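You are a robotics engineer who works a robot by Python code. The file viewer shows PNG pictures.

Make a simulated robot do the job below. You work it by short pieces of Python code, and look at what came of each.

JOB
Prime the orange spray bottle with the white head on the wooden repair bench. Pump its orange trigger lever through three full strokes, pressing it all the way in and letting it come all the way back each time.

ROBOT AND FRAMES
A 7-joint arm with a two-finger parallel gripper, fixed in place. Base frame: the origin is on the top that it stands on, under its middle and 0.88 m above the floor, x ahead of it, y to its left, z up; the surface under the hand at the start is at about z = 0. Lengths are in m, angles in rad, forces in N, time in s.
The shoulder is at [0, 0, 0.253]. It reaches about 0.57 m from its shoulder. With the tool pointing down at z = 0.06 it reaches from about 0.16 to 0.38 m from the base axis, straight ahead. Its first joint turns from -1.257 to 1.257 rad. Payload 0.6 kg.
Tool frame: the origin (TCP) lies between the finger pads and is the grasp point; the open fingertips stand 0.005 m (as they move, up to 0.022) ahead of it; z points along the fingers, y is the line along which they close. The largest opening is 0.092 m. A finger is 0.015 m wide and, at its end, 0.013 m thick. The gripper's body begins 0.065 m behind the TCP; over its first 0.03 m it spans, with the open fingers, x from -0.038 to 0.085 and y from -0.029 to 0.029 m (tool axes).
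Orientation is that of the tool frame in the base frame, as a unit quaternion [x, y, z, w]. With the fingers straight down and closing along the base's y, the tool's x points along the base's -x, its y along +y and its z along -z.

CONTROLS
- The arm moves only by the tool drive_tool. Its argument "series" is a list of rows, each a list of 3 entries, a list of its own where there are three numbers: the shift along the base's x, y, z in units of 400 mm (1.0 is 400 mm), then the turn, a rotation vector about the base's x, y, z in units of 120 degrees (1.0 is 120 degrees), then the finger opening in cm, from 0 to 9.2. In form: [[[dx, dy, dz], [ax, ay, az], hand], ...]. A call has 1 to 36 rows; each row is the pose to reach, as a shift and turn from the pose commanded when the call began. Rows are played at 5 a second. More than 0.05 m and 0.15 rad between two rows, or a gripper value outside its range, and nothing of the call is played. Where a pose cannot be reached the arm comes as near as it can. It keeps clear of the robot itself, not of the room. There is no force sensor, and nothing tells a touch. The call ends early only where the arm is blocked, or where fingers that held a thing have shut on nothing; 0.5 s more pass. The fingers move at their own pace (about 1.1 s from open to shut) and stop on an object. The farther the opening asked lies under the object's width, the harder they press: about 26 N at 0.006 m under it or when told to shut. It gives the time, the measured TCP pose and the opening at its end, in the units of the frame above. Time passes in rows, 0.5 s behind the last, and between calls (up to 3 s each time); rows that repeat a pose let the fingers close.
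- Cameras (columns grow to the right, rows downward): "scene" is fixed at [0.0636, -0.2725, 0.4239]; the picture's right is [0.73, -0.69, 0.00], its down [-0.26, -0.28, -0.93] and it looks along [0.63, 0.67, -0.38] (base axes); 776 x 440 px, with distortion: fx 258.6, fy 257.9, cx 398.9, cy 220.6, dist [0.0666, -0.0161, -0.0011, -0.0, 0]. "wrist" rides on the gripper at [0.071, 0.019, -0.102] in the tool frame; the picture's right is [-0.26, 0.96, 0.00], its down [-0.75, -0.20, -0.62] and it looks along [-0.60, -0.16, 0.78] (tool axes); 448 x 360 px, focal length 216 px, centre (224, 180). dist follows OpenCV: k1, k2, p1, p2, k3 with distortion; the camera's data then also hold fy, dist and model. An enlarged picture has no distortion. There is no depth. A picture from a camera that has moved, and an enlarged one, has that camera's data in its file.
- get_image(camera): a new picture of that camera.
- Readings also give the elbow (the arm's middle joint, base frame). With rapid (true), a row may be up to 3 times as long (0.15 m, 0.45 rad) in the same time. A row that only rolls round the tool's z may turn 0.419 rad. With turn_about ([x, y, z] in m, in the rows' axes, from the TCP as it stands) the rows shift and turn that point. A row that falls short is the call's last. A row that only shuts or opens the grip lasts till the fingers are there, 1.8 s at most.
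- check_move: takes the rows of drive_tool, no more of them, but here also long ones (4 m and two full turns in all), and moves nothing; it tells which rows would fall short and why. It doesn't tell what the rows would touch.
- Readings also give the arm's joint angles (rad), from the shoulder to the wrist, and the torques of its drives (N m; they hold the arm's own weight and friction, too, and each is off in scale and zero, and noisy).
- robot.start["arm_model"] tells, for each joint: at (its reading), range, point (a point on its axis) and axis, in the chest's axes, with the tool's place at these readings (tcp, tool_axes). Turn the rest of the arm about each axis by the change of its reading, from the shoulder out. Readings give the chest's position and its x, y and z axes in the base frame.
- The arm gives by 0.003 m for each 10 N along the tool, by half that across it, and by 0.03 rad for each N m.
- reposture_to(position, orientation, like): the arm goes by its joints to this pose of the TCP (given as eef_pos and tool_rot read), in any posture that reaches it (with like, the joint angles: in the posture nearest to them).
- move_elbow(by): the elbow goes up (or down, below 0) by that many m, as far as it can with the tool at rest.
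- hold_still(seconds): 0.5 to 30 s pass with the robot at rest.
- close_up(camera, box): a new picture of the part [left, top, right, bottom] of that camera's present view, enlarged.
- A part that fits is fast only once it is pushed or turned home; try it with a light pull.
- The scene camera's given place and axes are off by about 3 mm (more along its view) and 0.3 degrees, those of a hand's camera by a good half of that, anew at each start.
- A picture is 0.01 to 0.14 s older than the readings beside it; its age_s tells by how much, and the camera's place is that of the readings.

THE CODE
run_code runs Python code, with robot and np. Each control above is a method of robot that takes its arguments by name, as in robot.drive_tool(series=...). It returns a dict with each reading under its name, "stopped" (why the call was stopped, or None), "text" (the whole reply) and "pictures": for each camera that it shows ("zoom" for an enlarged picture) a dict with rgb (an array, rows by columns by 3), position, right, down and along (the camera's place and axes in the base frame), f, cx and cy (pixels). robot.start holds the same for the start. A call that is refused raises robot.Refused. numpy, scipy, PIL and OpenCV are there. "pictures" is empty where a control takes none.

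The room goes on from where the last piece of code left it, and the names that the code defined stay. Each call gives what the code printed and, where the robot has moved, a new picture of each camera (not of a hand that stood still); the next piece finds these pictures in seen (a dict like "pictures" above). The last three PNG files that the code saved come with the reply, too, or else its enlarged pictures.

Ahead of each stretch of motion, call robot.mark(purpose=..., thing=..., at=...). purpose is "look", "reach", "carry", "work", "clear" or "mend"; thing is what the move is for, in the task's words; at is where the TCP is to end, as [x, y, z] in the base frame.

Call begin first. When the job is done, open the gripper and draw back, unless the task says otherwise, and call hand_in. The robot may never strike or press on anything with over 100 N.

Request:
begin()

```text
The code runs in /workdir/runs/start0.
time_s: 0.0
eef_pos: [0.2283, -0.0994, 0.2529]
tool_rot: [0.0, 1.0, 0.0, 0.0]
grip_width: 0.0918
joint angles: [0.405, 0.185, -0.012, 1.501, -0.021, 1.456, -0.396]
joint torques: [-0.16, -3.34, -0.27, -2.23, 0.03, 0.0, -0.04]
elbow: [0.0504, -0.0227, 0.4362]
chest position: [0.0001, -0.0015, 0.2527]
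chest axes: [[1.0, -0.0002, 0.0], [0.0002, 1.0, 0.0], [0.0, 0.0, 1.0]]
at 0 s; pictures: scene, wrist
```

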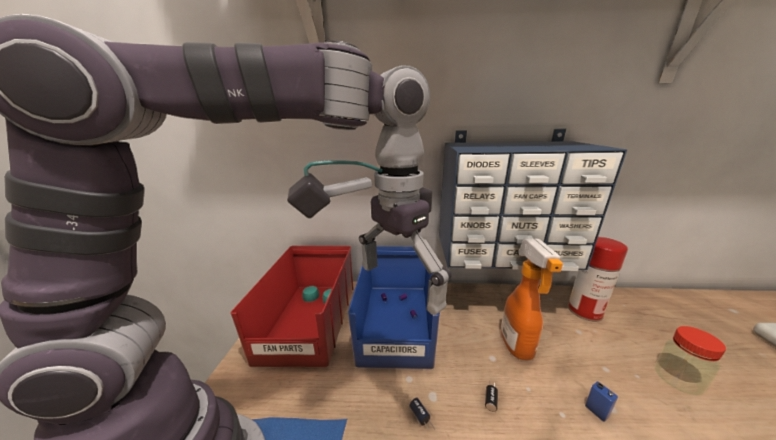

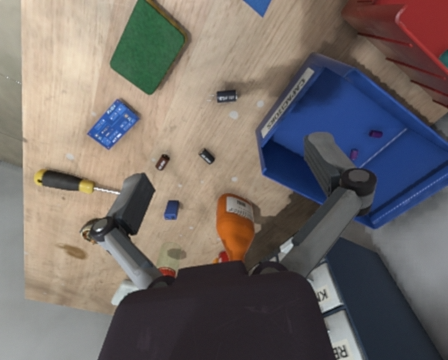

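```python
print(robot.start['text'])
print(robot.start['arm_model'])
for k,v in robot.start['pictures'].items():
    print(k,{a:b for a,b in v.items() if a!='rgb'})
z=robot.close_up(camera='scene',box=[470,225,600,370])
print(z['text'])
print({a:b for a,b in z['pictures']['zoom'].items() if a!='rgb'}, z['pictures']['zoom']['rgb'].shape)
z2=robot.close_up(camera='scene',box=[500,230,580,305])
z3=robot.close_up(camera='wrist',box=[190,180,290,280])
```

```text
time_s: 0.0
eef_pos: [0.2283, -0.0994, 0.2529]
tool_rot: [0.0, 1.0, 0.0, 0.0]
grip_width: 0.0918
joint angles: [0.405, 0.185, -0.012, 1.501, -0.021, 1.456, -0.396]
joint torques: [-0.16, -3.34, -0.27, -2.23, 0.03, 0.0, -0.04]
elbow: [0.0504, -0.0227, 0.4362]
chest position: [0.0001, -0.0015, 0.2527]
chest axes: [[1.0, -0.0002, 0.0], [0.0002, 1.0, 0.0], [0.0, 0.0, 1.0]]
{'at': [0.40474, 0.18553, -0.01292, 1.50046, -0.02059, 1.4556, -0.39671], 'range': [[-1.20428, 1.20428], [-1.46608, 2.05949], [-2.56563, 2.56563], [0.03491, 2.56563], [-1.46608, 1.46608], [-2.00713, 2.00713], [-3.00197, 3.00197]], 'point': [[0.0, 0.0, -0.103], [0.0, 0.0, 0.0], [0.0097, -0.0041, 0.056], [0.0525, -0.0228, 0.1826], [0.1847, -0.0814, 0.1886], [0.2278, -0.0995, 0.1832], [0.2278, -0.0995, 0.1252]], 'axis': [[0.0, 0.0, -1.0], [0.3937, 0.9192, 0.0], [0.1696, -0.0726, 0.9828], [0.4054, 0.9141, -0.0024], [-0.1061, 0.0444, -0.9934], [0.3866, 0.9223, 0.0], [-0.0001, 0.0, -1.0]], 'slides': [False, False, False, False, False, False, False], 'tcp': [0.2278, -0.0995, -0.0008], 'tool_axes': [[-1.0, 0.0003, 0.0001], [0.0003, 1.0, 0.0], [-0.0001, 0.0, -1.0]]}
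scene {'position': array([ 0.0636, -0.2725,  0.4239]), 'right': array([ 0.7275, -0.6861,  0.    ]), 'down': array([-0.2606, -0.2764, -0.925 ]), 'along': array([ 0.6346,  0.673 , -0.3799]), 'f': 258.6, 'cx': 398.9, 'cy': 220.6, 'fy': 257.9, 'dist': array([ 0.0666, -0.0161, -0.0011, -0.    ,  0.    ]), 'model': 'radial', 'age_s': 0.115}
wrist {'position': array([ 0.1567, -0.0789,  0.3541]), 'right': array([ 0.2631,  0.9647, -0.0012]), 'down': array([ 0.7527, -0.2045,  0.6258]), 'along': array([ 0.6035, -0.1655, -0.78  ]), 'f': 215.6, 'cx': 224.0, 'cy': 180.0, 'age_s': 0.11}
3.11 times; it has an f, cx and cy of its own
{'position': array([ 0.0636, -0.2725,  0.4239]), 'right': array([ 0.7275, -0.6861,  0.    ]), 'down': array([-0.2606, -0.2764, -0.925 ]), 'along': array([ 0.6346,  0.673 , -0.3799]), 'f': 804.8, 'cx': -23.3, 'cy': -13.9, 'age_s': 0.115} (443, 776, 3)
at 0 s; pictures: 002_zoom.png, 003_zoom.png, 004_zoom.png
```

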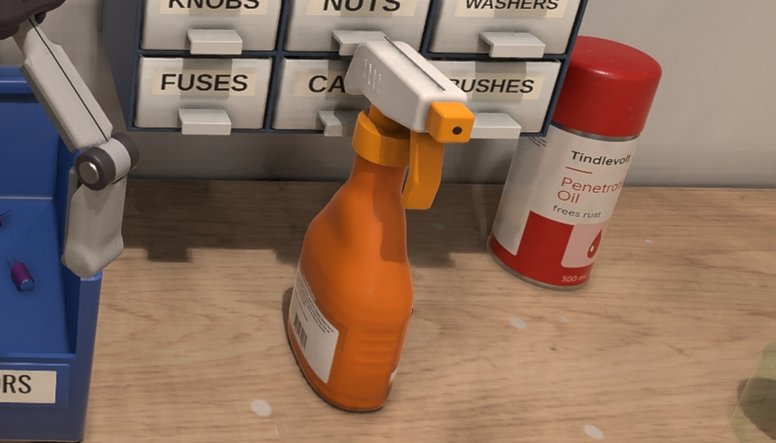

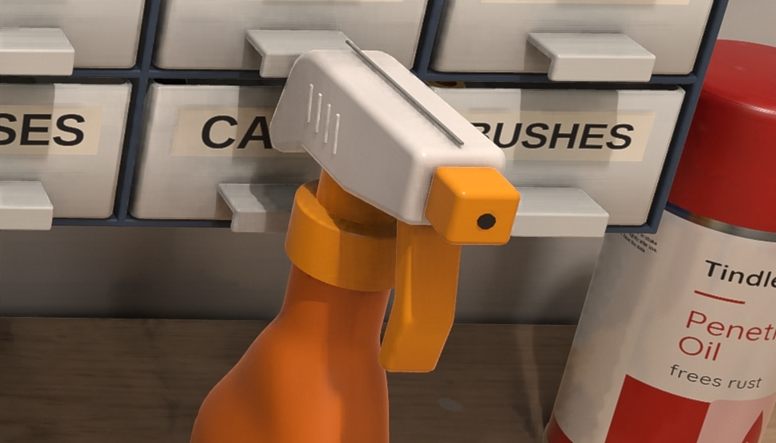

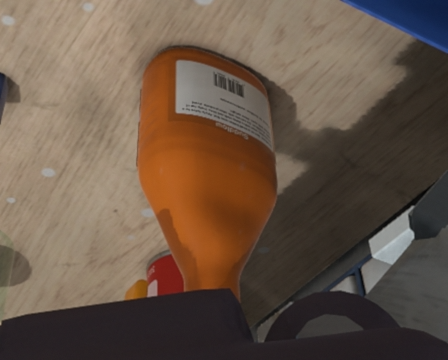

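```python
import cv2
from PIL import Image
from scipy.spatial.transform import Rotation as R
from scipy.optimize import least_squares
np.set_printoptions(precision=4,suppress=True,linewidth=150)
def ray(p,u,v):
    if 'dist' in p:
        K=np.array([[p['f'],0,p['cx']],[0,p.get('fy',p['f']),p['cy']],[0,0,1]])
        x,y=cv2.undistortPoints(np.array([[[u,v]]],float),K,np.array(p['dist']))[0,0]
    else:
        x=(u-p['cx'])/p['f'];y=(v-p['cy'])/p.get('fy',p['f'])
    d=p['along']+x*p['right']+y*p['down']
    return np.array(p['position']),d/np.linalg.norm(d)
def onz(p,u,v,z=0):
    o,d=ray(p,u,v);return o+d*(z-o[2])/d[2]
def proj(p,P):
    P=np.atleast_2d(P)-p['position']
    c=np.stack([P@p['right'],P@p['down'],P@p['along']],1)
    if 'dist' in p:
        K=np.array([[p['f'],0,p['cx']],[0,p.get('fy',p['f']),p['cy']],[0,0,1]])
        return cv2.projectPoints(c,np.zeros(3),np.zeros(3),K,np.array(p['dist']))[0][:,0]
    return np.stack([p['cx']+p['f']*c[:,0]/c[:,2],p['cy']+p.get('fy',p['f'])*c[:,1]/c[:,2]],1)
def tri(*rs):
    A=np.zeros((3,3));b=np.zeros(3)
    for o,d in rs:
        M=np.eye(3)-np.outer(d,d);A+=M;b+=M@o
    X=np.linalg.solve(A,b)
    return X,[np.linalg.norm(np.cross(X-o,d)) for o,d in rs]
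S0=robot.start['pictures']['scene'];W0=robot.start['pictures']['wrist']
Z1=z['pictures']['zoom'];Z2=z2['pictures']['zoom'];Z3=z3['pictures']['zoom']
for uv in [(289,335),(300,370),(325,402),(355,412),(385,404)]:
    print('scene base',onz(Z1,*uv))
for uv in [(147,62),(165,49),(185,46),(230,58),(262,82)]:
    print('wrist base',onz(Z3,*uv))
# label corners
print(tri(ray(Z1,326,383),ray(Z3,177,60)))
print(tri(ray(Z1,338,331),ray(Z3,175,113)))
a=robot.close_up(camera='scene',box=[485,290,560,365]);Z4=a['pictures']['zoom']
a=robot.close_up(camera='scene',box=[270,150,480,330]);Z5=a['pictures']['zoom']
a=robot.close_up(camera='scene',box=[420,120,776,440]);Z6=a['pictures']['zoom']
```

```text
scene base [ 0.5    -0.1167 -0.    ]
scene base [ 0.4779 -0.1354  0.    ]
scene base [ 0.4662 -0.1573  0.    ]
scene base [ 0.4725 -0.1729 -0.    ]
scene base [ 0.4915 -0.1831  0.    ]
wrist base [ 0.4754 -0.1788 -0.    ]
wrist base [ 0.4678 -0.165   0.    ]
wrist base [ 0.4686 -0.1525 -0.    ]
wrist base [ 0.4857 -0.128   0.    ]
wrist base [ 0.5115 -0.1128  0.    ]
(array([ 0.4631, -0.1563,  0.0173]), [np.float64(0.000115034704275864), np.float64(0.00011503470427602236)])
(array([ 0.4607, -0.1573,  0.0613]), [np.float64(0.0002156900648323944), np.float64(0.00021569006483247185)])
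at 0 s; pictures: 005_zoom.png, 006_zoom.png, 007_zoom.png
```

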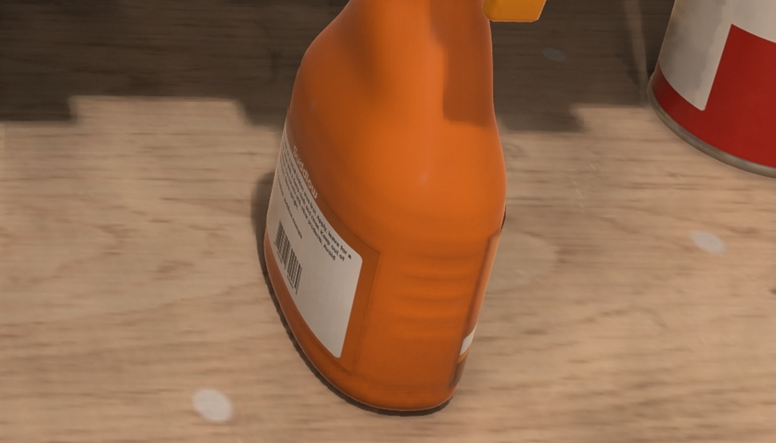

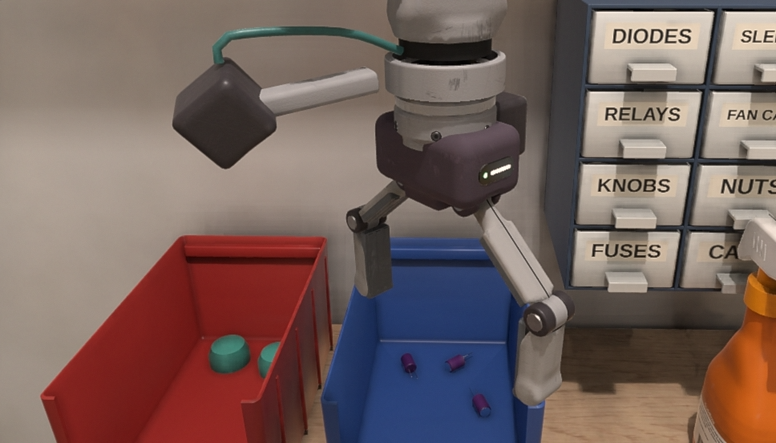

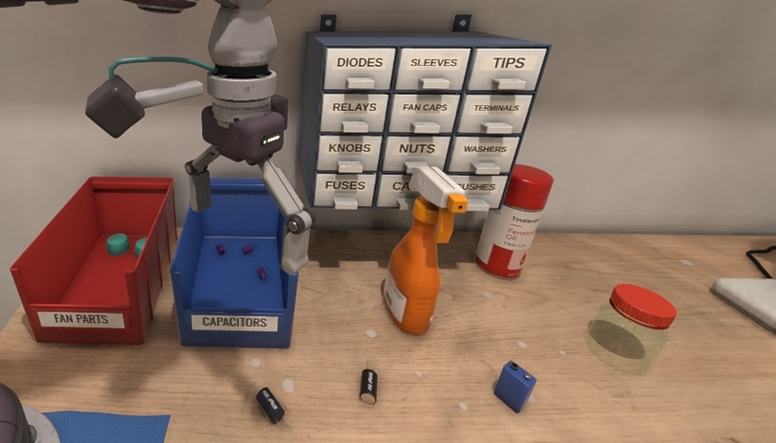

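```python
for zz in [0.17,0.18,0.19,0.2,0.21]:
    a=onz(Z2,347,41,zz);b=onz(Z2,462,145,zz);d=b-a
    print(zz,a,b,np.degrees(np.arctan2(d[1],d[0])),np.linalg.norm(d))
# neck axis: vertical planes from two cameras
def az(p,u,v):
    o,d=ray(p,u,v);d=d.copy();o=o.copy();d[2]=0;o[2]=0;return o,d/np.linalg.norm(d)
print(tri(az(Z2,338,295),az(Z3,213,280)))
for zz in [0.11,0.12,0.13,0.14,0.15]:
    print(zz,'neck',onz(Z2,338,295,zz),onz(Z3,213,280,zz),'trig',onz(Z2,409,371,zz),onz(Z3,137,284,zz))
print(tri(ray(Z2,409,371),ray(Z3,137,284)))
print('cabinet bottom/wall', onz(S0,500,284),onz(S0,700,289),'can',onz(S0,588,318),'batt',onz(S0,603,420),'bin',onz(S0,436,368),onz(S0,356,368))
```

```text
0.17 [ 0.6361 -0.0938  0.17  ] [ 0.5833 -0.1515  0.17  ] -132.44329756438702 0.07820379629674169
0.18 [ 0.6136 -0.1008  0.18  ] [ 0.5629 -0.1563  0.18  ] -132.44329756438708 0.07512369404007602
0.19 [ 0.591  -0.1079  0.19  ] [ 0.5424 -0.161   0.19  ] -132.4432975643871 0.07204359178341037
0.2 [ 0.5685 -0.1149  0.2   ] [ 0.5219 -0.1658  0.2   ] -132.44329756438705 0.06896348952674464
0.21 [ 0.5459 -0.122   0.21  ] [ 0.5015 -0.1706  0.21  ] -132.4432975643871 0.06588338727007896
(array([ 0.4999, -0.1488,  0.    ]), [np.float64(1.249000902703301e-16), np.float64(1.6653345369377348e-16)])
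0.11 neck [ 0.5636 -0.1307  0.11  ] [ 0.549  -0.1588  0.11  ] trig [ 0.538  -0.1632  0.11  ] [ 0.5417 -0.2016  0.11  ]
0.12 neck [ 0.5477 -0.1352  0.12  ] [ 0.5329 -0.1555  0.12  ] trig [ 0.5229 -0.1667  0.12  ] [ 0.5259 -0.1965  0.12  ]
0.13 neck [ 0.5318 -0.1397  0.13  ] [ 0.5169 -0.1522  0.13  ] trig [ 0.5078 -0.1701  0.13  ] [ 0.5102 -0.1915  0.13  ]
0.14 neck [ 0.5158 -0.1442  0.14  ] [ 0.5008 -0.1489  0.14  ] trig [ 0.4926 -0.1736  0.14  ] [ 0.4944 -0.1865  0.14  ]
0.15 neck [ 0.4999 -0.1488  0.15  ] [ 0.4847 -0.1457  0.15  ] trig [ 0.4775 -0.1771  0.15  ] [ 0.4786 -0.1815  0.15  ]
(array([ 0.4702, -0.1788,  0.1551]), [np.float64(0.00020260687733659766), np.float64(0.00020260687733663978)])
cabinet bottom/wall [ 0.661  -0.0335  0.    ] [ 1.0106 -0.3773  0.    ] can [ 0.6854 -0.221   0.    ] batt [ 0.4587 -0.2905  0.    ] bin [ 0.3422 -0.0738  0.    ] [0.2381 0.0245 0.    ]
at 0 s; pictures: none, as the robot has not moved
```

```python
O=np.array([0.4999,-0.1488,0]);hd=np.radians(-133)
def frame(hd):
    s=np.array([np.cos(hd),np.sin(hd),0]);t=np.cross([0,0,1],s);return s,t
sv,tv=frame(hd);print(sv,tv)
def B(P): P=np.array(P)-O;return np.array([P@sv,P@tv,P[2]])
def Wd(s,t,z): return O+s*sv+t*tv+np.array([0,0,z])
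def onpl(p,u,v,t=0):
    o,d=ray(p,u,v);k=(t-(o-O)@tv)/(d@tv);return B(o+k*d)
for n,uv,t in [('hole',(486,221),0),('stripe b',(347,41),0),('stripe f',(462,145),0),('trig tip',(409,371),0),('trig knee',(432,318),0),('trig top',(435,235),0),('head back low',(275,150),-0.014),('head front low',(410,224),-0.014)]:
    print(n,onpl(Z2,*uv,t))
print('bin',B(onz(S0,436,368)),'wall',B(onz(S0,500,284)),'can',B(onz(S0,588,318)))
am=robot.start['arm_model'];chest=np.array([0.0001,-0.0015,0.2527])
def fk(q,full=False):
    Rm=np.eye(3);p=np.zeros(3);pts=[]
    for i in range(7):
        a=np.array(am['axis'][i]);a=a/np.linalg.norm(a);c=np.array(am['point'][i])
        pts.append(Rm@c+p+chest)
        Ri=R.from_rotvec(a*(q[i]-am['at'][i])).as_matrix()
        p=Rm@(c-Ri@c)+p;Rm=Rm@Ri
    T=np.array(am['tool_axes']).T
    out=(Rm@np.array(am['tcp'])+p+chest,Rm@T)
    return out+(np.array(pts),) if full else out
lo,hi=np.array(am['range']).T
def ik(P,M,q0,w=0.003):
    def f(q):
        p,m=fk(q);return np.r_[p-P,0.2*R.from_matrix(m@M.T).as_rotvec(),w*(q-q0)]
    r=least_squares(f,np.clip(q0,lo+1e-3,hi-1e-3),bounds=(lo,hi));return r.x,np.linalg.norm(r.fun[:6])
def toolM(tilt,up):
    zt=np.cos(tilt)*tv+np.array([0,0,-np.sin(tilt)])
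    y=sv if up else -sv
    return np.stack([np.cross(y,zt),y,zt],1)
q0=np.array(am['at'])
for up in [0,1]:
  for tilt in [0,15,30,45]:
    M=toolM(np.radians(tilt),up)
    for j7 in ([0] if not up else [-2.8,2.8]):
        qq=q0.copy();qq[6]=j7
        q,e=ik(Wd(0.012,0,0.162),M,qq)
        print(up,tilt,M[:,0],q,round(e,4),fk(q,1)[2][3])
a=robot.close_up(camera='wrist',box=[240,200,400,360]);Z7=a['pictures']['zoom']
a=robot.close_up(camera='wrist',box=[240,40,448,240]);Z8=a['pictures']['zoom']
a=robot.close_up(camera='scene',box=[425,200,545,290]);Z9=a['pictures']['zoom']
```

```text
[-0.682  -0.7314  0.    ] [ 0.7314 -0.682   0.    ]
hole [0.055 0.    0.211]
stripe b [-0.0241  0.      0.2231]
stripe f [ 0.0387 -0.      0.2236]
trig tip [0.0403 0.     0.1534]
trig knee [0.0441 0.     0.1737]
trig top [ 0.0369 -0.      0.1952]
head back low [-0.0259 -0.014   0.1851]
head front low [ 0.0471 -0.014   0.2051]
bin [ 0.0527 -0.1665  0.    ] wall [-0.1942  0.0392  0.    ] can [-0.0737  0.185   0.    ]
0 0 [ 0. -0. -1.] [-0.1028  1.671  -0.5035  0.4567  0.7622 -0.0135  0.7403] 0.0005 [0.1873 0.0069 0.214 ]
0 15 [-0.1893  0.1765 -0.9659] [-0.0773  1.3836 -0.3115  0.7019  0.5972  0.0567  0.5546] 0.0002 [0.1908 0.0064 0.267 ]
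0 30 [-0.3657  0.341  -0.866 ] [-0.0055  1.3658 -0.4037  0.4769  0.3513  0.4949  0.5349] 0.0005 [ 0.1904 -0.0093  0.2711]
0 45 [-0.5171  0.4822 -0.7071] [ 0.1172  1.3751 -0.4675  0.2461  0.0155  0.8385  0.6774] 0.0169 [ 0.1879 -0.0338  0.2699]
1 0 [0. 0. 1.] [-0.1311  1.6763 -0.6284  0.5005  0.7253  0.0473 -2.2864] 0.0004 [0.1873 0.0098 0.2146]
1 0 [0. 0. 1.] [ 0.1478  1.5634  0.5565  0.5133  0.7011 -0.7211  3.002 ] 0.0002 [ 0.1899 -0.0177  0.2349]
1 15 [ 0.1893 -0.1765  0.9659] [-0.1077  1.3895 -0.4144  0.7244  0.5496  0.0927 -2.4989] 0.0002 [0.1906 0.01   0.2667]
1 15 [ 0.1893 -0.1765  0.9659] [ 0.156   1.4083  0.539   0.5641  0.7864 -0.3624  3.002 ] 0.0002 [ 0.1902 -0.0197  0.2643]
1 30 [ 0.3657 -0.341   0.866 ] [-0.018   1.36   -0.4674  0.5016  0.2981  0.5    -2.5389] 0.0004 [ 0.1903 -0.0082  0.2728]
1 30 [ 0.3657 -0.341   0.866 ] [0.0805 1.4329 0.2759 0.2457 0.76   0.2579 3.002 ] 0.0058 [ 0.1912 -0.0107  0.2573]
1 45 [ 0.5171 -0.4822  0.7071] [ 0.1173  1.3751 -0.4717  0.2461  0.0099  0.8386 -2.458 ] 0.0169 [ 0.1879 -0.0339  0.27  ]
1 45 [ 0.5171 -0.4822  0.7071] [0.1297 1.3616 0.2021 0.2342 0.699  0.5949 3.002 ] 0.025 [ 0.1896 -0.0216  0.2705]
at 0 s; pictures: 008_zoom.png, 009_zoom.png, 010_zoom.png
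```

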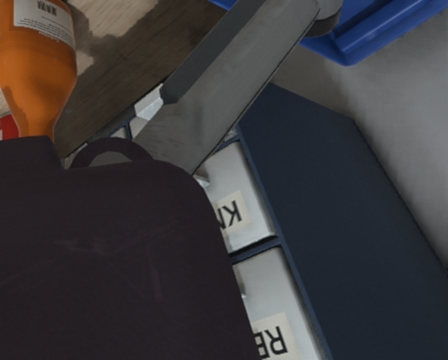

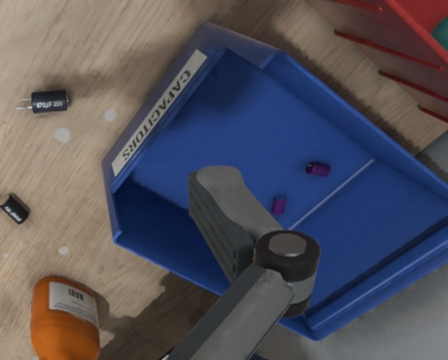

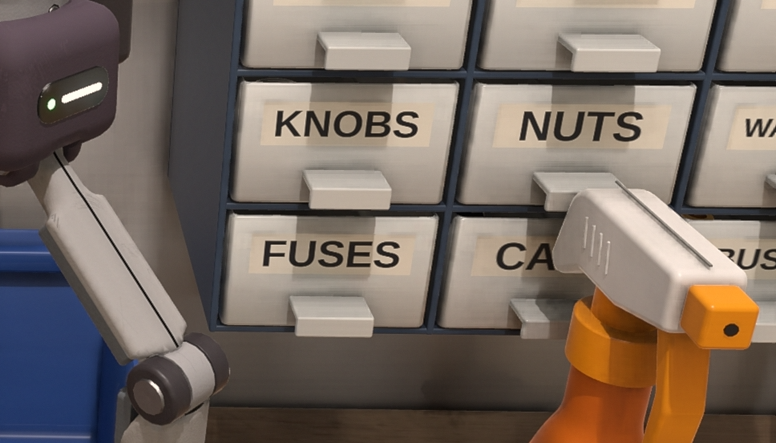

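```python
for n,a,b in [('K',ray(Z9,283,124),ray(Z7,235,211)),('binLtop',ray(Z5,352,318),ray(Z8,279,52)),('binRfront',ray(Z5,541,404),ray(Z8,105,163))]:
    X,e=tri(a,b);print(n,X,B(X),e)
print(B(onz(Z8,116,240,0.12)),B(onz(Z8,316,338,0.12)))
```

```text
K [ 0.4519 -0.0323  0.2347] [-0.0525 -0.1146  0.2347] [np.float64(0.0010517036337144966), np.float64(0.0010517036337145897)]
binLtop [ 0.2124 -0.0237  0.2232] [ 0.1046 -0.2956  0.2232] [np.float64(0.01311636275262972), np.float64(0.0131163627526297)]
binRfront [ 0.2864 -0.0843  0.1484] [ 0.0984 -0.2002  0.1484] [np.float64(0.0252732461632056), np.float64(0.02527324616320563)]
[ 0.0536 -0.1676  0.12  ] [-0.1778 -0.1595  0.12  ]
at 0 s; pictures: none, as the robot has not moved
```

```python
w1=onz(Z6,320,230);w2=onz(Z6,740,236)
print(w1,w2,np.degrees(np.arctan2(*(w2-w1)[[1,0]])))
wt=(w2-w1)/np.linalg.norm(w2-w1);wn=np.cross(wt,[0,0,1]);print(wn)
def onwall(p,u,v,off=0):
    o,d=ray(p,u,v);k=(off-(o-w1)@wn)/(d@wn);return o+k*d
bb=onwall(Z9,170,178);print('back bottom',B(bb))
fb=onz(Z9,208,332,bb[2]);print('front bottom',B(fb),(fb-w1)@wn)
print('corner tri',[ (B(x),e) for x,e in [tri(ray(Z9,170,178),ray(Z7,353,119))]])
print('K',[ (B(x),e) for x,e in [tri(ray(Z9,240,82),ray(Z7,275,236))]])
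for off in [0.10,0.12,0.14]:
    print(off,'CA handle root',B(onwall(Z2,218,184,off)),'fuses root',B(onwall(Z9,290,296,off)))
    r=onwall(Z9,290,296,off);print('   fuses tip',B(onz(Z9,296,318,r[2])),B(onz(Z9,374,318,r[2])),'CA tip',B(onz(Z2,234,208,r[2])))
a=robot.close_up(camera='scene',box=[430,120,520,200]);Z10=a['pictures']['zoom']
a=robot.close_up(camera='wrist',box=[255,220,325,290]);Z11=a['pictures']['zoom']
a=robot.close_up(camera='scene',box=[345,235,465,375]);Z12=a['pictures']['zoom']
```

```text
[0.574  0.0496 0.    ] [ 1.1294 -0.4998  0.    ] -44.683494303041115
[-0.7032 -0.711   0.    ]
back bottom [-0.1971 -0.1301  0.1412]
front bottom [-0.0536 -0.1362  0.1412] 0.1435835080438161
corner tri [(array([-0.2073, -0.128 ,  0.1387]), [np.float64(0.0021839385687737987), np.float64(0.0021839385687738464)])]
K [(array([-0.0522, -0.1324,  0.2527]), [np.float64(0.0017934269837407448), np.float64(0.0017934269837407788)])]
0.1 CA handle root [-0.0931  0.0037  0.1323] fuses root [-0.0959 -0.092   0.1325]
   fuses tip [-0.0779 -0.0937  0.1325] [-0.0777 -0.0605  0.1325] CA tip [-0.0767  0.0027  0.1325]
0.12 CA handle root [-0.0734 -0.0061  0.1443] fuses root [-0.0761 -0.0979  0.1445]
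   fuses tip [-0.0588 -0.0995  0.1445] [-0.0586 -0.0676  0.1445] CA tip [-0.0576 -0.007   0.1445]
0.14 CA handle root [-0.0536 -0.0159  0.1562] fuses root [-0.0562 -0.1037  0.1564]
   fuses tip [-0.0397 -0.1053  0.1564] [-0.0395 -0.0748  0.1564] CA tip [-0.0386 -0.0167  0.1564]
at 0 s; pictures: 011_zoom.png, 012_zoom.png, 013_zoom.png
```

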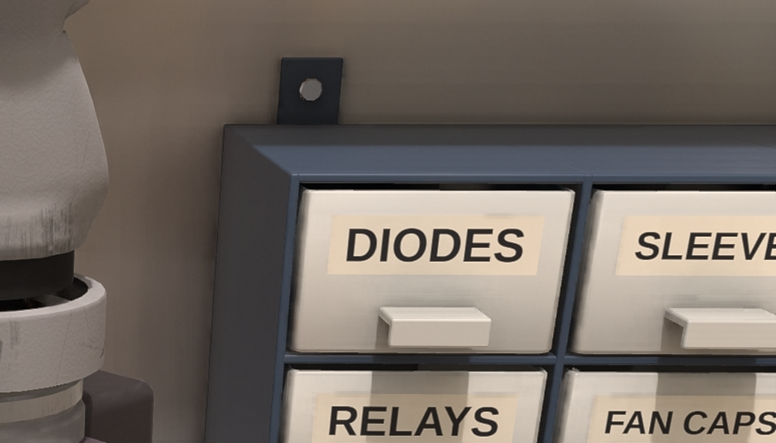

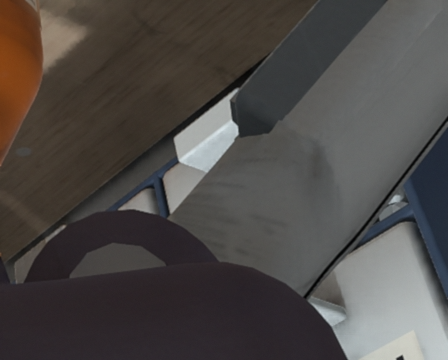

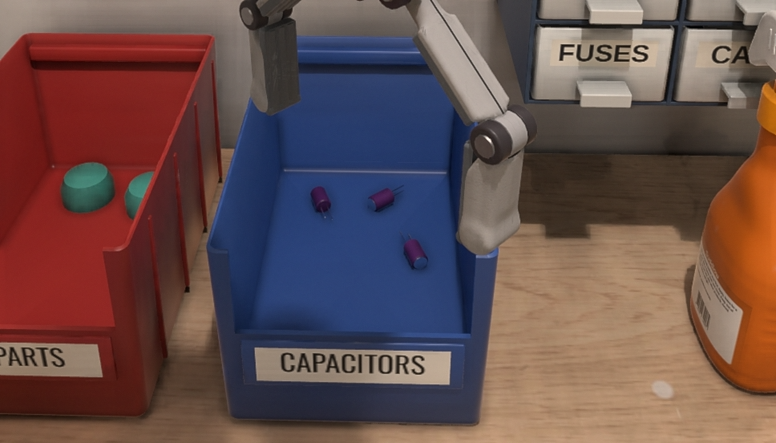

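```python
for a,b in [((372,335),(174,137)),((374,318),(180,161)),((363,297),(207,172))]:
    X,e=tri(ray(Z9,*a),ray(Z11,*b));print('fuses handle',B(X),e)
P0=np.array(robot.start['eef_pos']);M0=R.from_quat(robot.start['tool_rot']).as_matrix()
for a,b in [(ray(Z5,355,219),ray(Z8,287,247)),(ray(Z5,537,319),ray(W0,98,227))]:
    X,e=tri(a,b);print('knuckle',M0.T@(X-P0),e)
X,e=tri(ray(Z12,214,247),ray(Z8,279,52));print('bin top',B(X),e)
def toolM(tilt,yaw=0):
    Rz=R.from_euler('z',yaw,degrees=True).as_matrix();tl=np.radians(tilt)
    zt=np.cos(tl)*tv+np.array([0,0,-np.sin(tl)])
    return Rz@np.stack([np.cross(sv,zt),sv,zt],1)
cmdP=P0.copy();cmdM=M0.copy()
def rows(poses):
    return [[list(map(float,(P-cmdP)/0.4)),list(map(float,R.from_matrix(M@cmdM.T).as_rotvec()/np.radians(120))),float(g*100)] for P,M,g in poses]
def ease(n):
    u=np.arange(1,n+1)/n;return 0.5*(3*u**2-2*u**3)+0.5*u
Mg=toolM(20,5);Ppre=Wd(0.035,-0.062,0.186)
rv=R.from_matrix(Mg@M0.T).as_rotvec();print(np.linalg.norm(rv))
path=[]
for u in ease(24):
    P=P0+(Ppre-P0)*u+np.sin(np.pi*u)*(0.03*sv+np.array([0,0,0.01]))
    path.append((P,R.from_rotvec(rv*u).as_matrix()@M0,0.092+(0.076-0.092)*u))
q=q0.copy()
for P,M,g in path:
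    q,e=ik(P,M,q);pts=fk(q,1)[2]
    print(q.round(2),round(e,4),'tcp',B(P).round(3),'cam',B(P+M@[0.09,0.024,-0.12]).round(3),'wrist',B(pts[5]).round(3))
print(robot.check_move(series=rows(path))['text'])
```

```text
fuses handle [-0.0355 -0.0761  0.1516] [np.float64(0.00028926266372823045), np.float64(0.0002892626637281363)]
fuses handle [-0.0356 -0.0762  0.1596] [np.float64(0.0006412163049722318), np.float64(0.000641216304972275)]
fuses handle [-0.0426 -0.0791  0.1639] [np.float64(0.00015960440697427393), np.float64(0.00015960440697425493)]
knuckle [ 0.0066  0.0581 -0.0337] [np.float64(0.0001596783359920227), np.float64(0.00015967833599202588)]
knuckle [ 0.0103 -0.0568 -0.037 ] [np.float64(2.9658689811832617e-05), np.float64(2.9658689811860346e-05)]
bin top [ 0.0463 -0.3147  0.1185] [np.float64(0.001685103379770858), np.float64(0.0016851033797708884)]
2.601679016772883
[ 0.25  0.2  -0.16  1.48  0.04  1.46 -0.48] 0.0001 tcp [ 0.149 -0.228  0.252] cam [ 0.192 -0.31   0.372] wrist [ 0.143 -0.231  0.436]
[ 0.1   0.23 -0.3   1.46  0.08  1.45 -0.58] 0.0001 tcp [ 0.148 -0.224  0.251] cam [ 0.192 -0.305  0.372] wrist [ 0.135 -0.23   0.434]
[-0.04  0.27 -0.44  1.44  0.12  1.44 -0.67] 0.0 tcp [ 0.147 -0.218  0.25 ] cam [ 0.191 -0.299  0.371] wrist [ 0.127 -0.23   0.432]
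[-0.16  0.31 -0.56  1.42  0.14  1.42 -0.77] 0.0 tcp [ 0.146 -0.212  0.249] cam [ 0.19  -0.292  0.37 ] wrist [ 0.117 -0.229  0.429]
[-0.26  0.35 -0.66  1.41  0.15  1.39 -0.86] 0.0 tcp [ 0.145 -0.205  0.247] cam [ 0.189 -0.285  0.369] wrist [ 0.108 -0.23   0.425]
[-0.34  0.4  -0.75  1.41  0.16  1.36 -0.94] 0.0 tcp [ 0.144 -0.198  0.245] cam [ 0.187 -0.277  0.368] wrist [ 0.098 -0.231  0.42 ]
[-0.42  0.44 -0.83  1.41  0.16  1.31 -1.03] 0.0 tcp [ 0.142 -0.19   0.243] cam [ 0.185 -0.269  0.366] wrist [ 0.089 -0.233  0.414]
[-0.48  0.49 -0.9   1.42  0.17  1.25 -1.12] 0.0 tcp [ 0.139 -0.182  0.241] cam [ 0.182 -0.26   0.364] wrist [ 0.08  -0.236  0.407]
[-0.54  0.53 -0.95  1.44  0.17  1.18 -1.2 ] 0.0 tcp [ 0.136 -0.173  0.239] cam [ 0.178 -0.251  0.362] wrist [ 0.071 -0.239  0.398]
[-0.59  0.58 -0.99  1.47  0.17  1.09 -1.28] 0.0 tcp [ 0.132 -0.165  0.236] cam [ 0.173 -0.242  0.36 ] wrist [ 0.064 -0.242  0.388]
[-0.63  0.62 -1.03  1.5   0.17  1.   -1.36] 0.0 tcp [ 0.128 -0.156  0.233] cam [ 0.168 -0.233  0.358] wrist [ 0.057 -0.246  0.377]
[-0.67  0.66 -1.05  1.53  0.17  0.91 -1.43] 0.0 tcp [ 0.122 -0.147  0.229] cam [ 0.161 -0.224  0.355] wrist [ 0.052 -0.249  0.366]
[-0.7   0.71 -1.07  1.57  0.17  0.8  -1.5 ] 0.0 tcp [ 0.116 -0.138  0.226] cam [ 0.154 -0.215  0.351] wrist [ 0.048 -0.252  0.353]
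[-0.72  0.75 -1.08  1.6   0.16  0.7  -1.56] 0.0 tcp [ 0.109 -0.13   0.222] cam [ 0.146 -0.206  0.348] wrist [ 0.044 -0.254  0.341]
[-0.73  0.8  -1.09  1.63  0.16  0.59 -1.62] 0.0 tcp [ 0.101 -0.121  0.218] cam [ 0.138 -0.197  0.344] wrist [ 0.042 -0.256  0.328]
[-0.74  0.84 -1.09  1.65  0.15  0.48 -1.68] 0.0 tcp [ 0.093 -0.112  0.214] cam [ 0.129 -0.189  0.34 ] wrist [ 0.041 -0.257  0.316]
[-0.73  0.89 -1.09  1.66  0.14  0.38 -1.74] 0.0 tcp [ 0.084 -0.104  0.21 ] cam [ 0.119 -0.181  0.336] wrist [ 0.041 -0.256  0.304]
[-0.73  0.93 -1.09  1.67  0.12  0.28 -1.79] 0.0 tcp [ 0.076 -0.097  0.206] cam [ 0.11  -0.174  0.332] wrist [ 0.041 -0.255  0.293]
[-0.71  0.98 -1.09  1.67  0.11  0.18 -1.85] 0.0 tcp [ 0.068 -0.089  0.202] cam [ 0.101 -0.167  0.328] wrist [ 0.042 -0.252  0.283]
[-0.7   1.02 -1.09  1.67  0.09  0.1  -1.9 ] 0.0 tcp [ 0.06  -0.083  0.198] cam [ 0.092 -0.161  0.324] wrist [ 0.044 -0.249  0.274]
[-0.68  1.06 -1.09  1.66  0.08  0.02 -1.94] 0.0 tcp [ 0.052 -0.076  0.194] cam [ 0.085 -0.155  0.32 ] wrist [ 0.045 -0.246  0.266]
[-0.66  1.1  -1.1   1.65  0.06 -0.05 -1.99] 0.0 tcp [ 0.046 -0.071  0.191] cam [ 0.077 -0.15   0.317] wrist [ 0.047 -0.242  0.259]
[-0.64  1.13 -1.1   1.63  0.05 -0.1  -2.03] 0.0 tcp [ 0.04  -0.066  0.188] cam [ 0.071 -0.145  0.314] wrist [ 0.049 -0.238  0.253]
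[-0.62  1.15 -1.1   1.61  0.03 -0.15 -2.06] 0.0 tcp [ 0.035 -0.062  0.186] cam [ 0.066 -0.142  0.312] wrist [ 0.05  -0.234  0.249]
every row is in reach
at 0 s; pictures: scene, wrist
```

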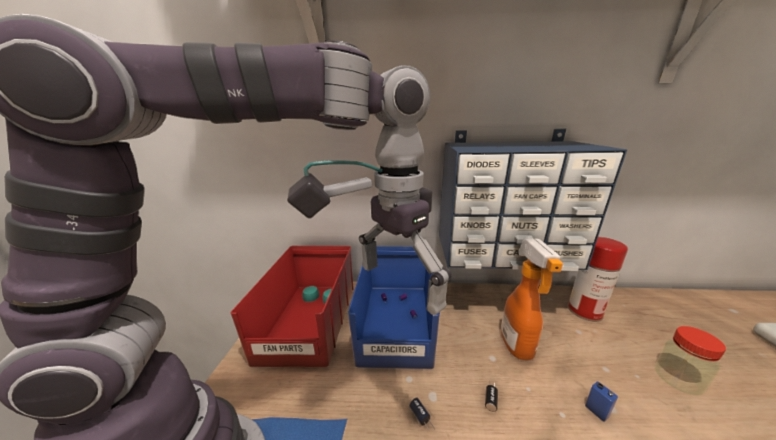

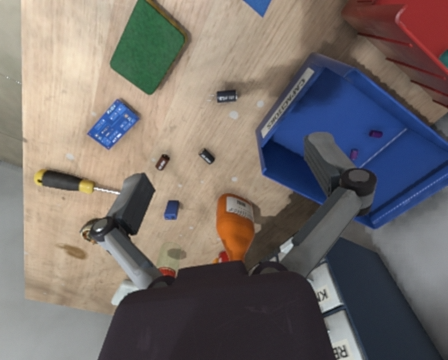

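```python
def go(path,**k):
    global cmdP,cmdM,cmdG,last
    r=robot.drive_tool(series=rows(path),**k)
    cmdP,cmdM,cmdG=path[-1];last=r
    print(r['text']);print('stopped',r['stopped'],'B',B(r['eef_pos']),'err',np.array(r['eef_pos'])-cmdP,(R.from_quat(r['tool_rot'])*R.from_matrix(cmdM).inv()).as_rotvec())
    return r
robot.mark(purpose='reach',thing='orange trigger lever and neck of the spray bottle',at=list(map(float,Ppre)))
r=go(path)
a=robot.close_up(camera='wrist',box=[130,0,380,200]);A1=a['pictures']['zoom']
a=robot.close_up(camera='scene',box=[470,225,580,315]);A2=a['pictures']['zoom']
```

```text
time_s: 5.3
eef_pos: [0.4306, -0.1328, 0.185]
tool_rot: [0.775, -0.268, 0.541, 0.186]
grip_width: 0.076
joint angles: [-0.609, 1.148, -1.091, 1.614, 0.037, -0.157, -2.068]
joint torques: [0.24, -4.02, -3.12, -1.39, 0.86, -0.37, -0.08]
elbow: [0.1553, 0.0852, 0.3196]
joints allow a turn about the tool's z of: [6.283, -1.745]
chest position: [0.0001, -0.0015, 0.2527]
chest axes: [[1.0, 0.0, 0.0], [0.0, 1.0, 0.0], [0.0, 0.0, 1.0]]
stopped None B [ 0.0356 -0.0616  0.185 ] err [-0.0001 -0.0007 -0.001 ] [ 0.0035  0.0017 -0.0015]
at 5 s; pictures: scene, wrist, 017_zoom.png, 018_zoom.png
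```

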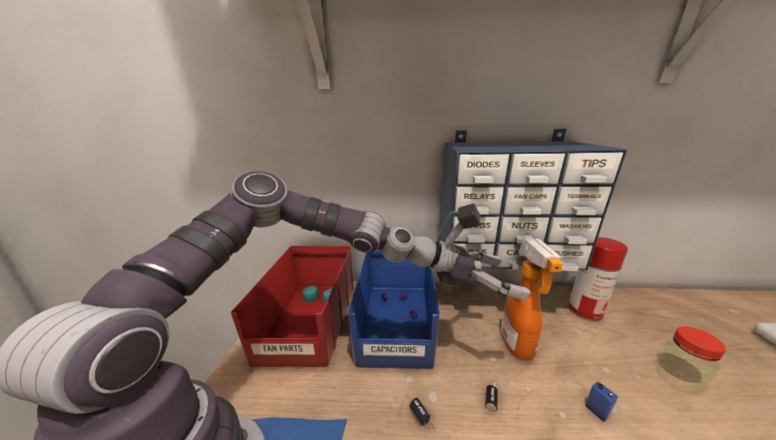

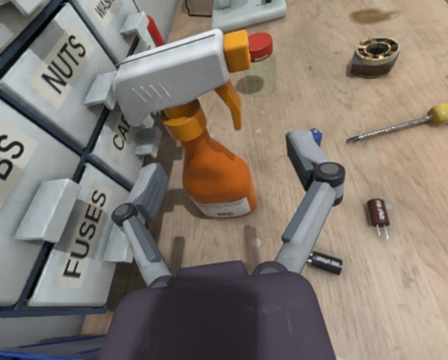

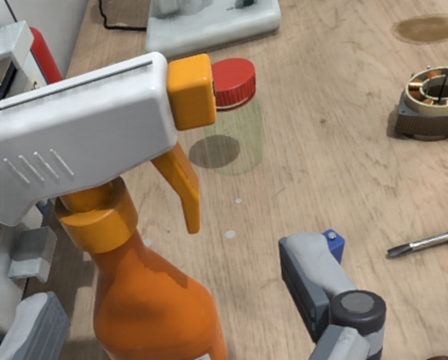

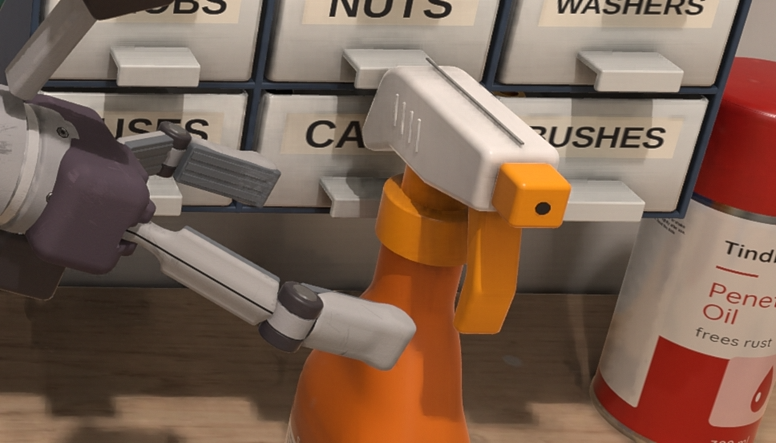

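```python
def big(cam,box,name,k=2):
    p=dict(robot.close_up(camera=cam,box=box)['pictures']['zoom'])
    if k!=1:
        p['rgb']=cv2.resize(p['rgb'],None,fx=k,fy=k,interpolation=cv2.INTER_CUBIC)
        p['f']*=k;p['cx']*=k;p['cy']*=k
    Image.fromarray(p['rgb']).save(name+'.png');return p
W1=seen['wrist']
C1=big('wrist',[110,20,270,170],'c1')
C2=big('wrist',[100,100,220,220],'c2')
C3=big('scene',[500,235,570,305],'c3',1.5)
```

```text
at 5 s; pictures: c1.png, c2.png, c3.png
```

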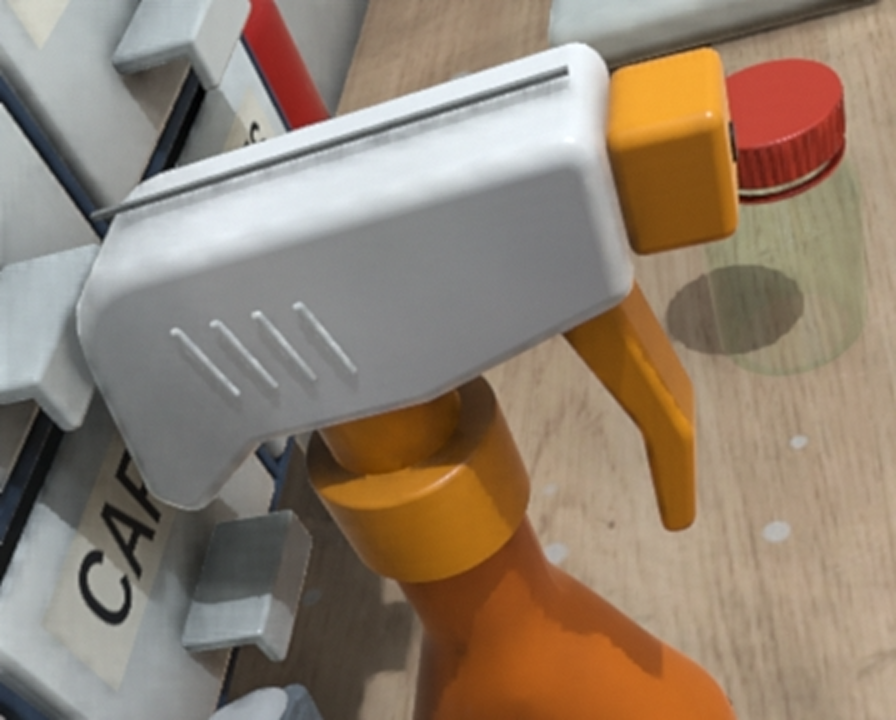

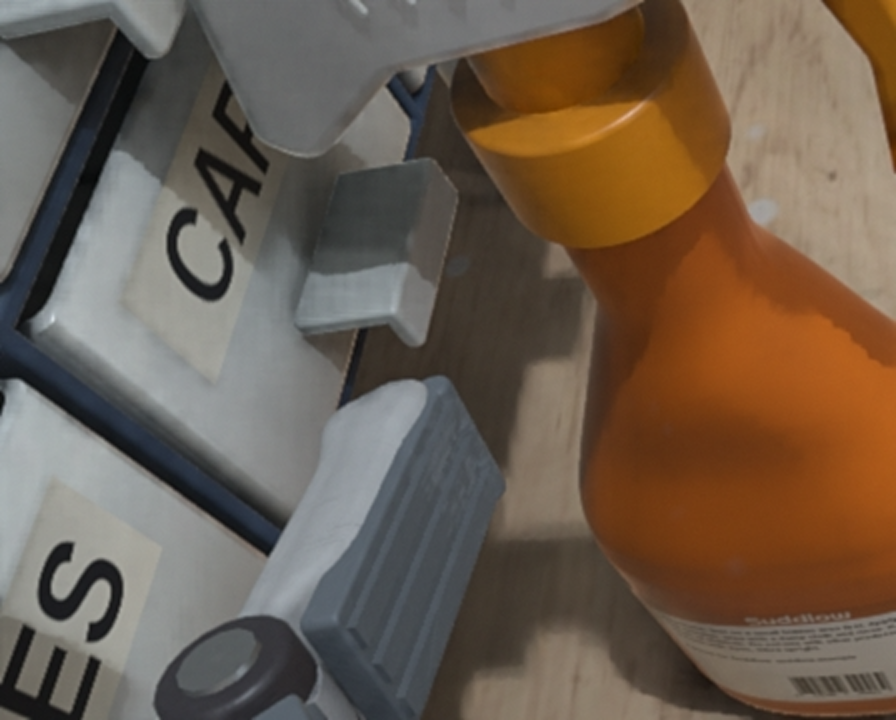

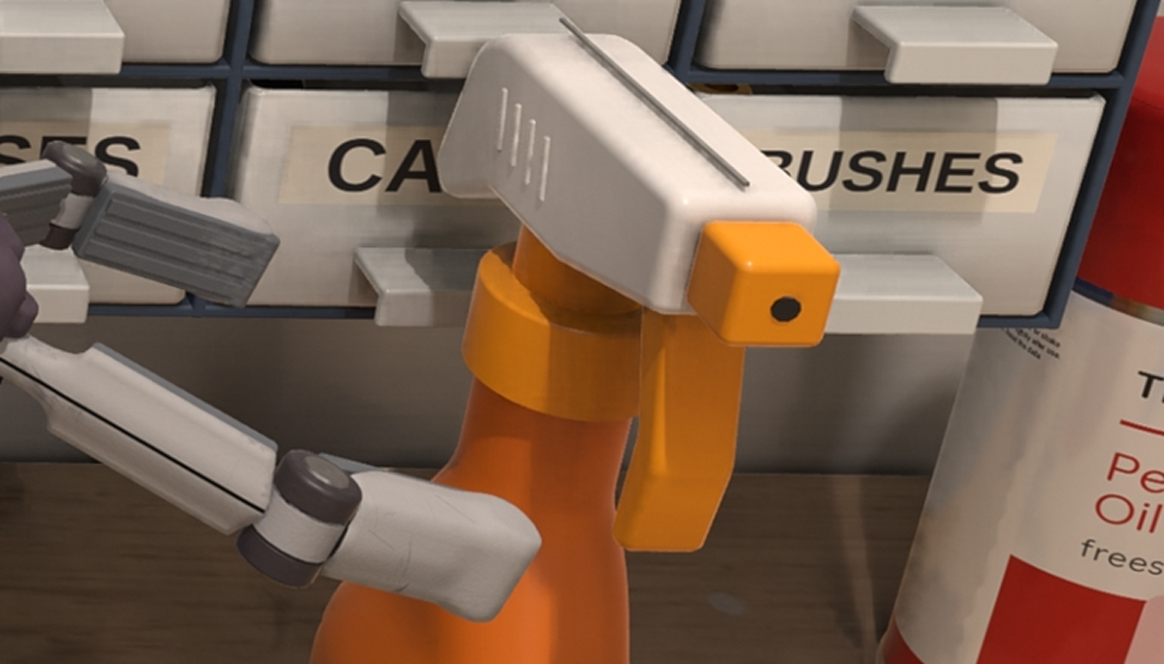

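```python
Pm=np.array(last['eef_pos']);Mm=R.from_quat(last['tool_rot']).as_matrix()
F={'stripe b':(C1,(93,215),(561,19)),'stripe f':(C1,(568,70),(747,184)),'hole':(C1,(733,141),(785,309)),
'rib1 top':(C1,(175,331),(504,90)),'rib4 top':(C1,(298,305),(547,138)),'rib4 bot':(C1,(354,372),(542,199)),
'trig tip near front':(C1,(690,528),(627,550)),'trig knee near front':(C1,(685,425),(660,470)),
'handle top near':(C2,(398,308),(382,292)),'handle low near':(C2,(421,346),(379,325)),'handle root':(C2,(298,322),(356,249)),
'pad top':(C2,(445,378),(279,238)),'pad low':(C2,(505,482),(245,306))}
for n,(c,a,b) in F.items():
    X,e=tri(ray(c,*a),ray(C3,*b));print(n,B(X),round(e[0],4), Mm.T@(X-Pm) if 'pad' in n else '')
# collar circles
top1=[(310,455),(318,490),(345,507),(385,508),(430,491),(470,458),(493,415)]
bot1=[(375,571),(420,582),(465,572),(505,545),(528,500)]
top3=[(480,268),(497,298),(540,321),(590,332),(630,333)]
bot3=[(464,355),(485,388),(530,410),(585,421),(630,418)]
def f(x):
    r=[]
    for c,pts,zz in [(C1,top1,x[3]),(C1,bot1,x[4]),(C3,top3,x[3]),(C3,bot3,x[4])]:
        for uv in pts:
            r.append(np.linalg.norm(B(onz(c,*uv,zz))[:2]-x[:2])-x[2])
    return r
s=least_squares(f,[0,0,0.017,0.18,0.165]);print(s.x,np.abs(s.fun).max())
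for uv in [(640,287),(694,390),(695,430),(694,520),(665,525),(643,435),(567,335),(527,520),(548,560),(400,585),(422,630)]:
    print(uv,onpl(C1,*uv,0.007),onpl(C1,*uv,0),onpl(C1,*uv,-0.007))
```

```text
stripe b [-0.0259  0.0011  0.2238] 0.0015 
stripe f [ 0.0405 -0.001   0.2263] 0.0012 
hole [ 0.058  -0.0017  0.2139] 0.0011 
rib1 top [-0.0187 -0.0106  0.2126] 0.0013 
rib4 top [-0.0004 -0.0112  0.2124] 0.0012 
rib4 bot [ 0.0017 -0.0109  0.2009] 0.001 
trig tip near front [ 0.0409 -0.0059  0.1541] 0.0005 
trig knee near front [ 0.0443 -0.0052  0.1742] 0.0018 
handle top near [-0.0375 -0.0158  0.1569] 0.0012 
handle low near [-0.0399 -0.0143  0.147 ] 0.0005 
handle root [-0.055  -0.0141  0.1561] 0.001 
pad top [-0.0081 -0.0524  0.1863] 0.0003 [ 0.0056 -0.0427  0.0116]
pad low [-0.0078 -0.0569  0.1717] 0.0001 [-0.0096 -0.0428  0.0125]
[-0.0034  0.0024  0.0161  0.1786  0.16  ] 0.0016267127953874874
(640, 287) [0.0411 0.007  0.1929] [ 0.042  -0.      0.1976] [ 0.043  -0.007   0.2024]
(694, 390) [0.0455 0.007  0.1726] [ 0.0462 -0.      0.1783] [ 0.047  -0.007   0.1841]
(695, 430) [0.0442 0.007  0.1644] [0.045  0.     0.1705] [ 0.0458 -0.007   0.1767]
(694, 520) [0.0401 0.007  0.1432] [0.0411 0.     0.1504] [ 0.0421 -0.007   0.1576]
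(665, 525) [0.0346 0.007  0.1433] [0.0358 0.     0.1505] [ 0.0371 -0.007   0.1577]
(643, 435) [0.0353 0.007  0.1655] [0.0366 0.     0.1716] [ 0.0378 -0.007   0.1777]
(567, 335) [0.0283 0.007  0.1878] [0.0299 0.     0.1927] [ 0.0315 -0.007   0.1977]
(527, 520) [0.0096 0.007  0.1511] [0.0122 0.     0.1579] [ 0.0147 -0.007   0.1647]
(548, 560) [0.0102 0.007  0.1395] [0.0127 0.     0.1469] [ 0.0152 -0.007   0.1543]
(400, 585) [-0.0213  0.007   0.14  ] [-0.0172  0.      0.1473] [-0.0131 -0.007   0.1547]
(422, 630) [-0.0228  0.007   0.1252] [-0.0186  0.      0.1333] [-0.0145 -0.007   0.1414]
at 5 s; pictures: none, as the robot has not moved
```

```python
D1=big('wrist',[100,110,360,260],'d1',2.5)
im=D1['rgb'].copy()
for y in [-0.038,0.038]:
    pts=[Pm+Mm@np.array([x,y,zz]) for x,zz in [(0.0075,0.012),(-0.0075,0.012),(-0.0075,-0.025),(0.0075,-0.025)]]
    cv2.polylines(im,[proj(D1,pts).round().astype(np.int32)],True,(255,0,0),1)
Image.fromarray(im).save('d1.png')
im=C3['rgb'].copy()
for y in [-0.038,0.038]:
    pts=[Pm+Mm@np.array([x,y,zz]) for x,zz in [(0.0075,0.012),(-0.0075,0.012),(-0.0075,-0.025),(0.0075,-0.025)]]
    cv2.polylines(im,[proj(C3,pts).round().astype(np.int32)],True,(255,0,0),1)
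Image.fromarray(im).save('d2.png')
print(Mm.T@(D1['position']-Pm))
```

```text
[ 0.0706  0.0183 -0.1036]
at 5 s; pictures: d1.png, d2.png
```

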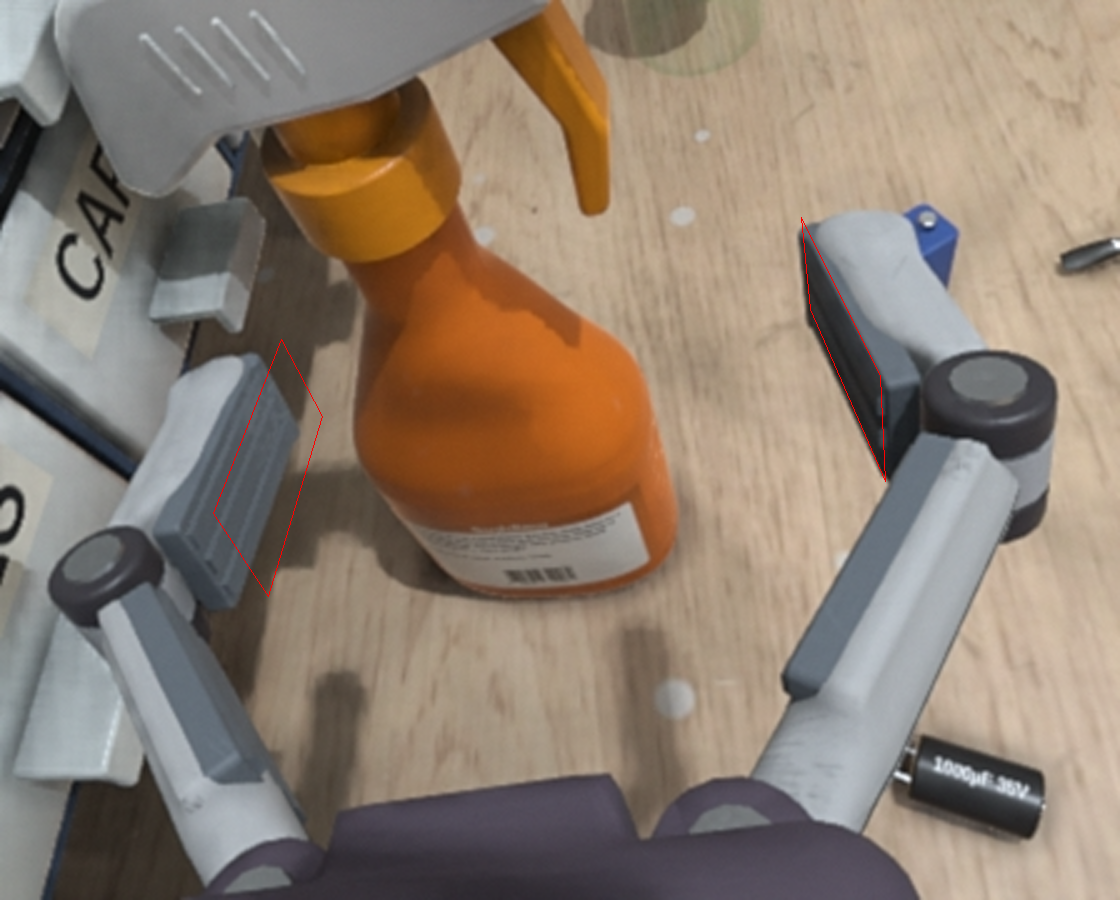

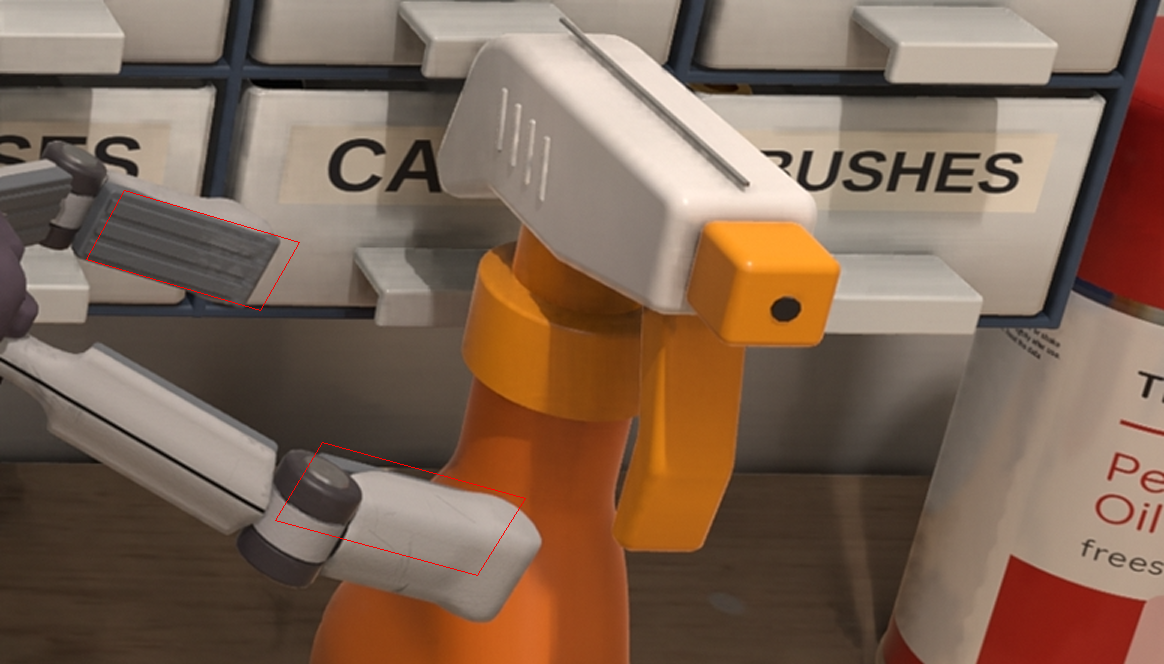

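```python
for a,b in [((98,562),(74,153)),((988,381),(324,470))]:
    X,e=tri(ray(D1,*a),ray(C3,*b));print('knuckle',Mm.T@(X-Pm),e[0])
def sym(p,L,Rr,Pm,Mm):
    def f(x): return np.r_[proj(p,Pm+Mm@[x[0],-x[1],x[2]])[0]-L,proj(p,Pm+Mm@[x[0],x[1],x[2]])[0]-Rr]
    s=least_squares(f,[0,0.04,0]);return s.x,s.fun
print('knuckle',sym(D1,(98,562),(988,381),Pm,Mm))
print('pad tip top',sym(D1,(258,355),(802,228),Pm,Mm))
print('pad tip low',sym(D1,(298,432),(808,322),Pm,Mm))
print('pad base top',sym(D1,(178,540),(886,385),Pm,Mm))
print('pad base low',sym(D1,(232,603),(884,470),Pm,Mm))
print('start knuckle',sym(W0,(98,227),(357,177),P0,M0))
```

```text
knuckle [ 0.0059 -0.053  -0.0278] 8.968736681829821e-05
knuckle [ 0.0077  0.047  -0.0296] 0.0001556407094512668
knuckle (array([ 0.014 ,  0.0442, -0.037 ]), array([-0.3026, -1.5124,  0.2568,  1.2833]))
pad tip top (array([ 0.013 ,  0.0358, -0.0008]), array([ 0.0203,  0.0868, -0.0183, -0.0785]))
pad tip low (array([ 0.0007,  0.0351, -0.0028]), array([ 0.0769,  0.3541, -0.07  , -0.3224]))
pad base top (array([ 0.0134,  0.0362, -0.0346]), array([-1.2243, -6.0542,  1.0737,  5.3097]))
pad base low (array([ 0.0021,  0.0358, -0.0339]), array([-1.023 , -5.4515,  0.9071,  4.8341]))
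start knuckle (array([ 0.0119,  0.0547, -0.0388]), array([ 0.0234,  0.1208, -0.0191, -0.0983]))
at 5 s; pictures: none, as the robot has not moved
```

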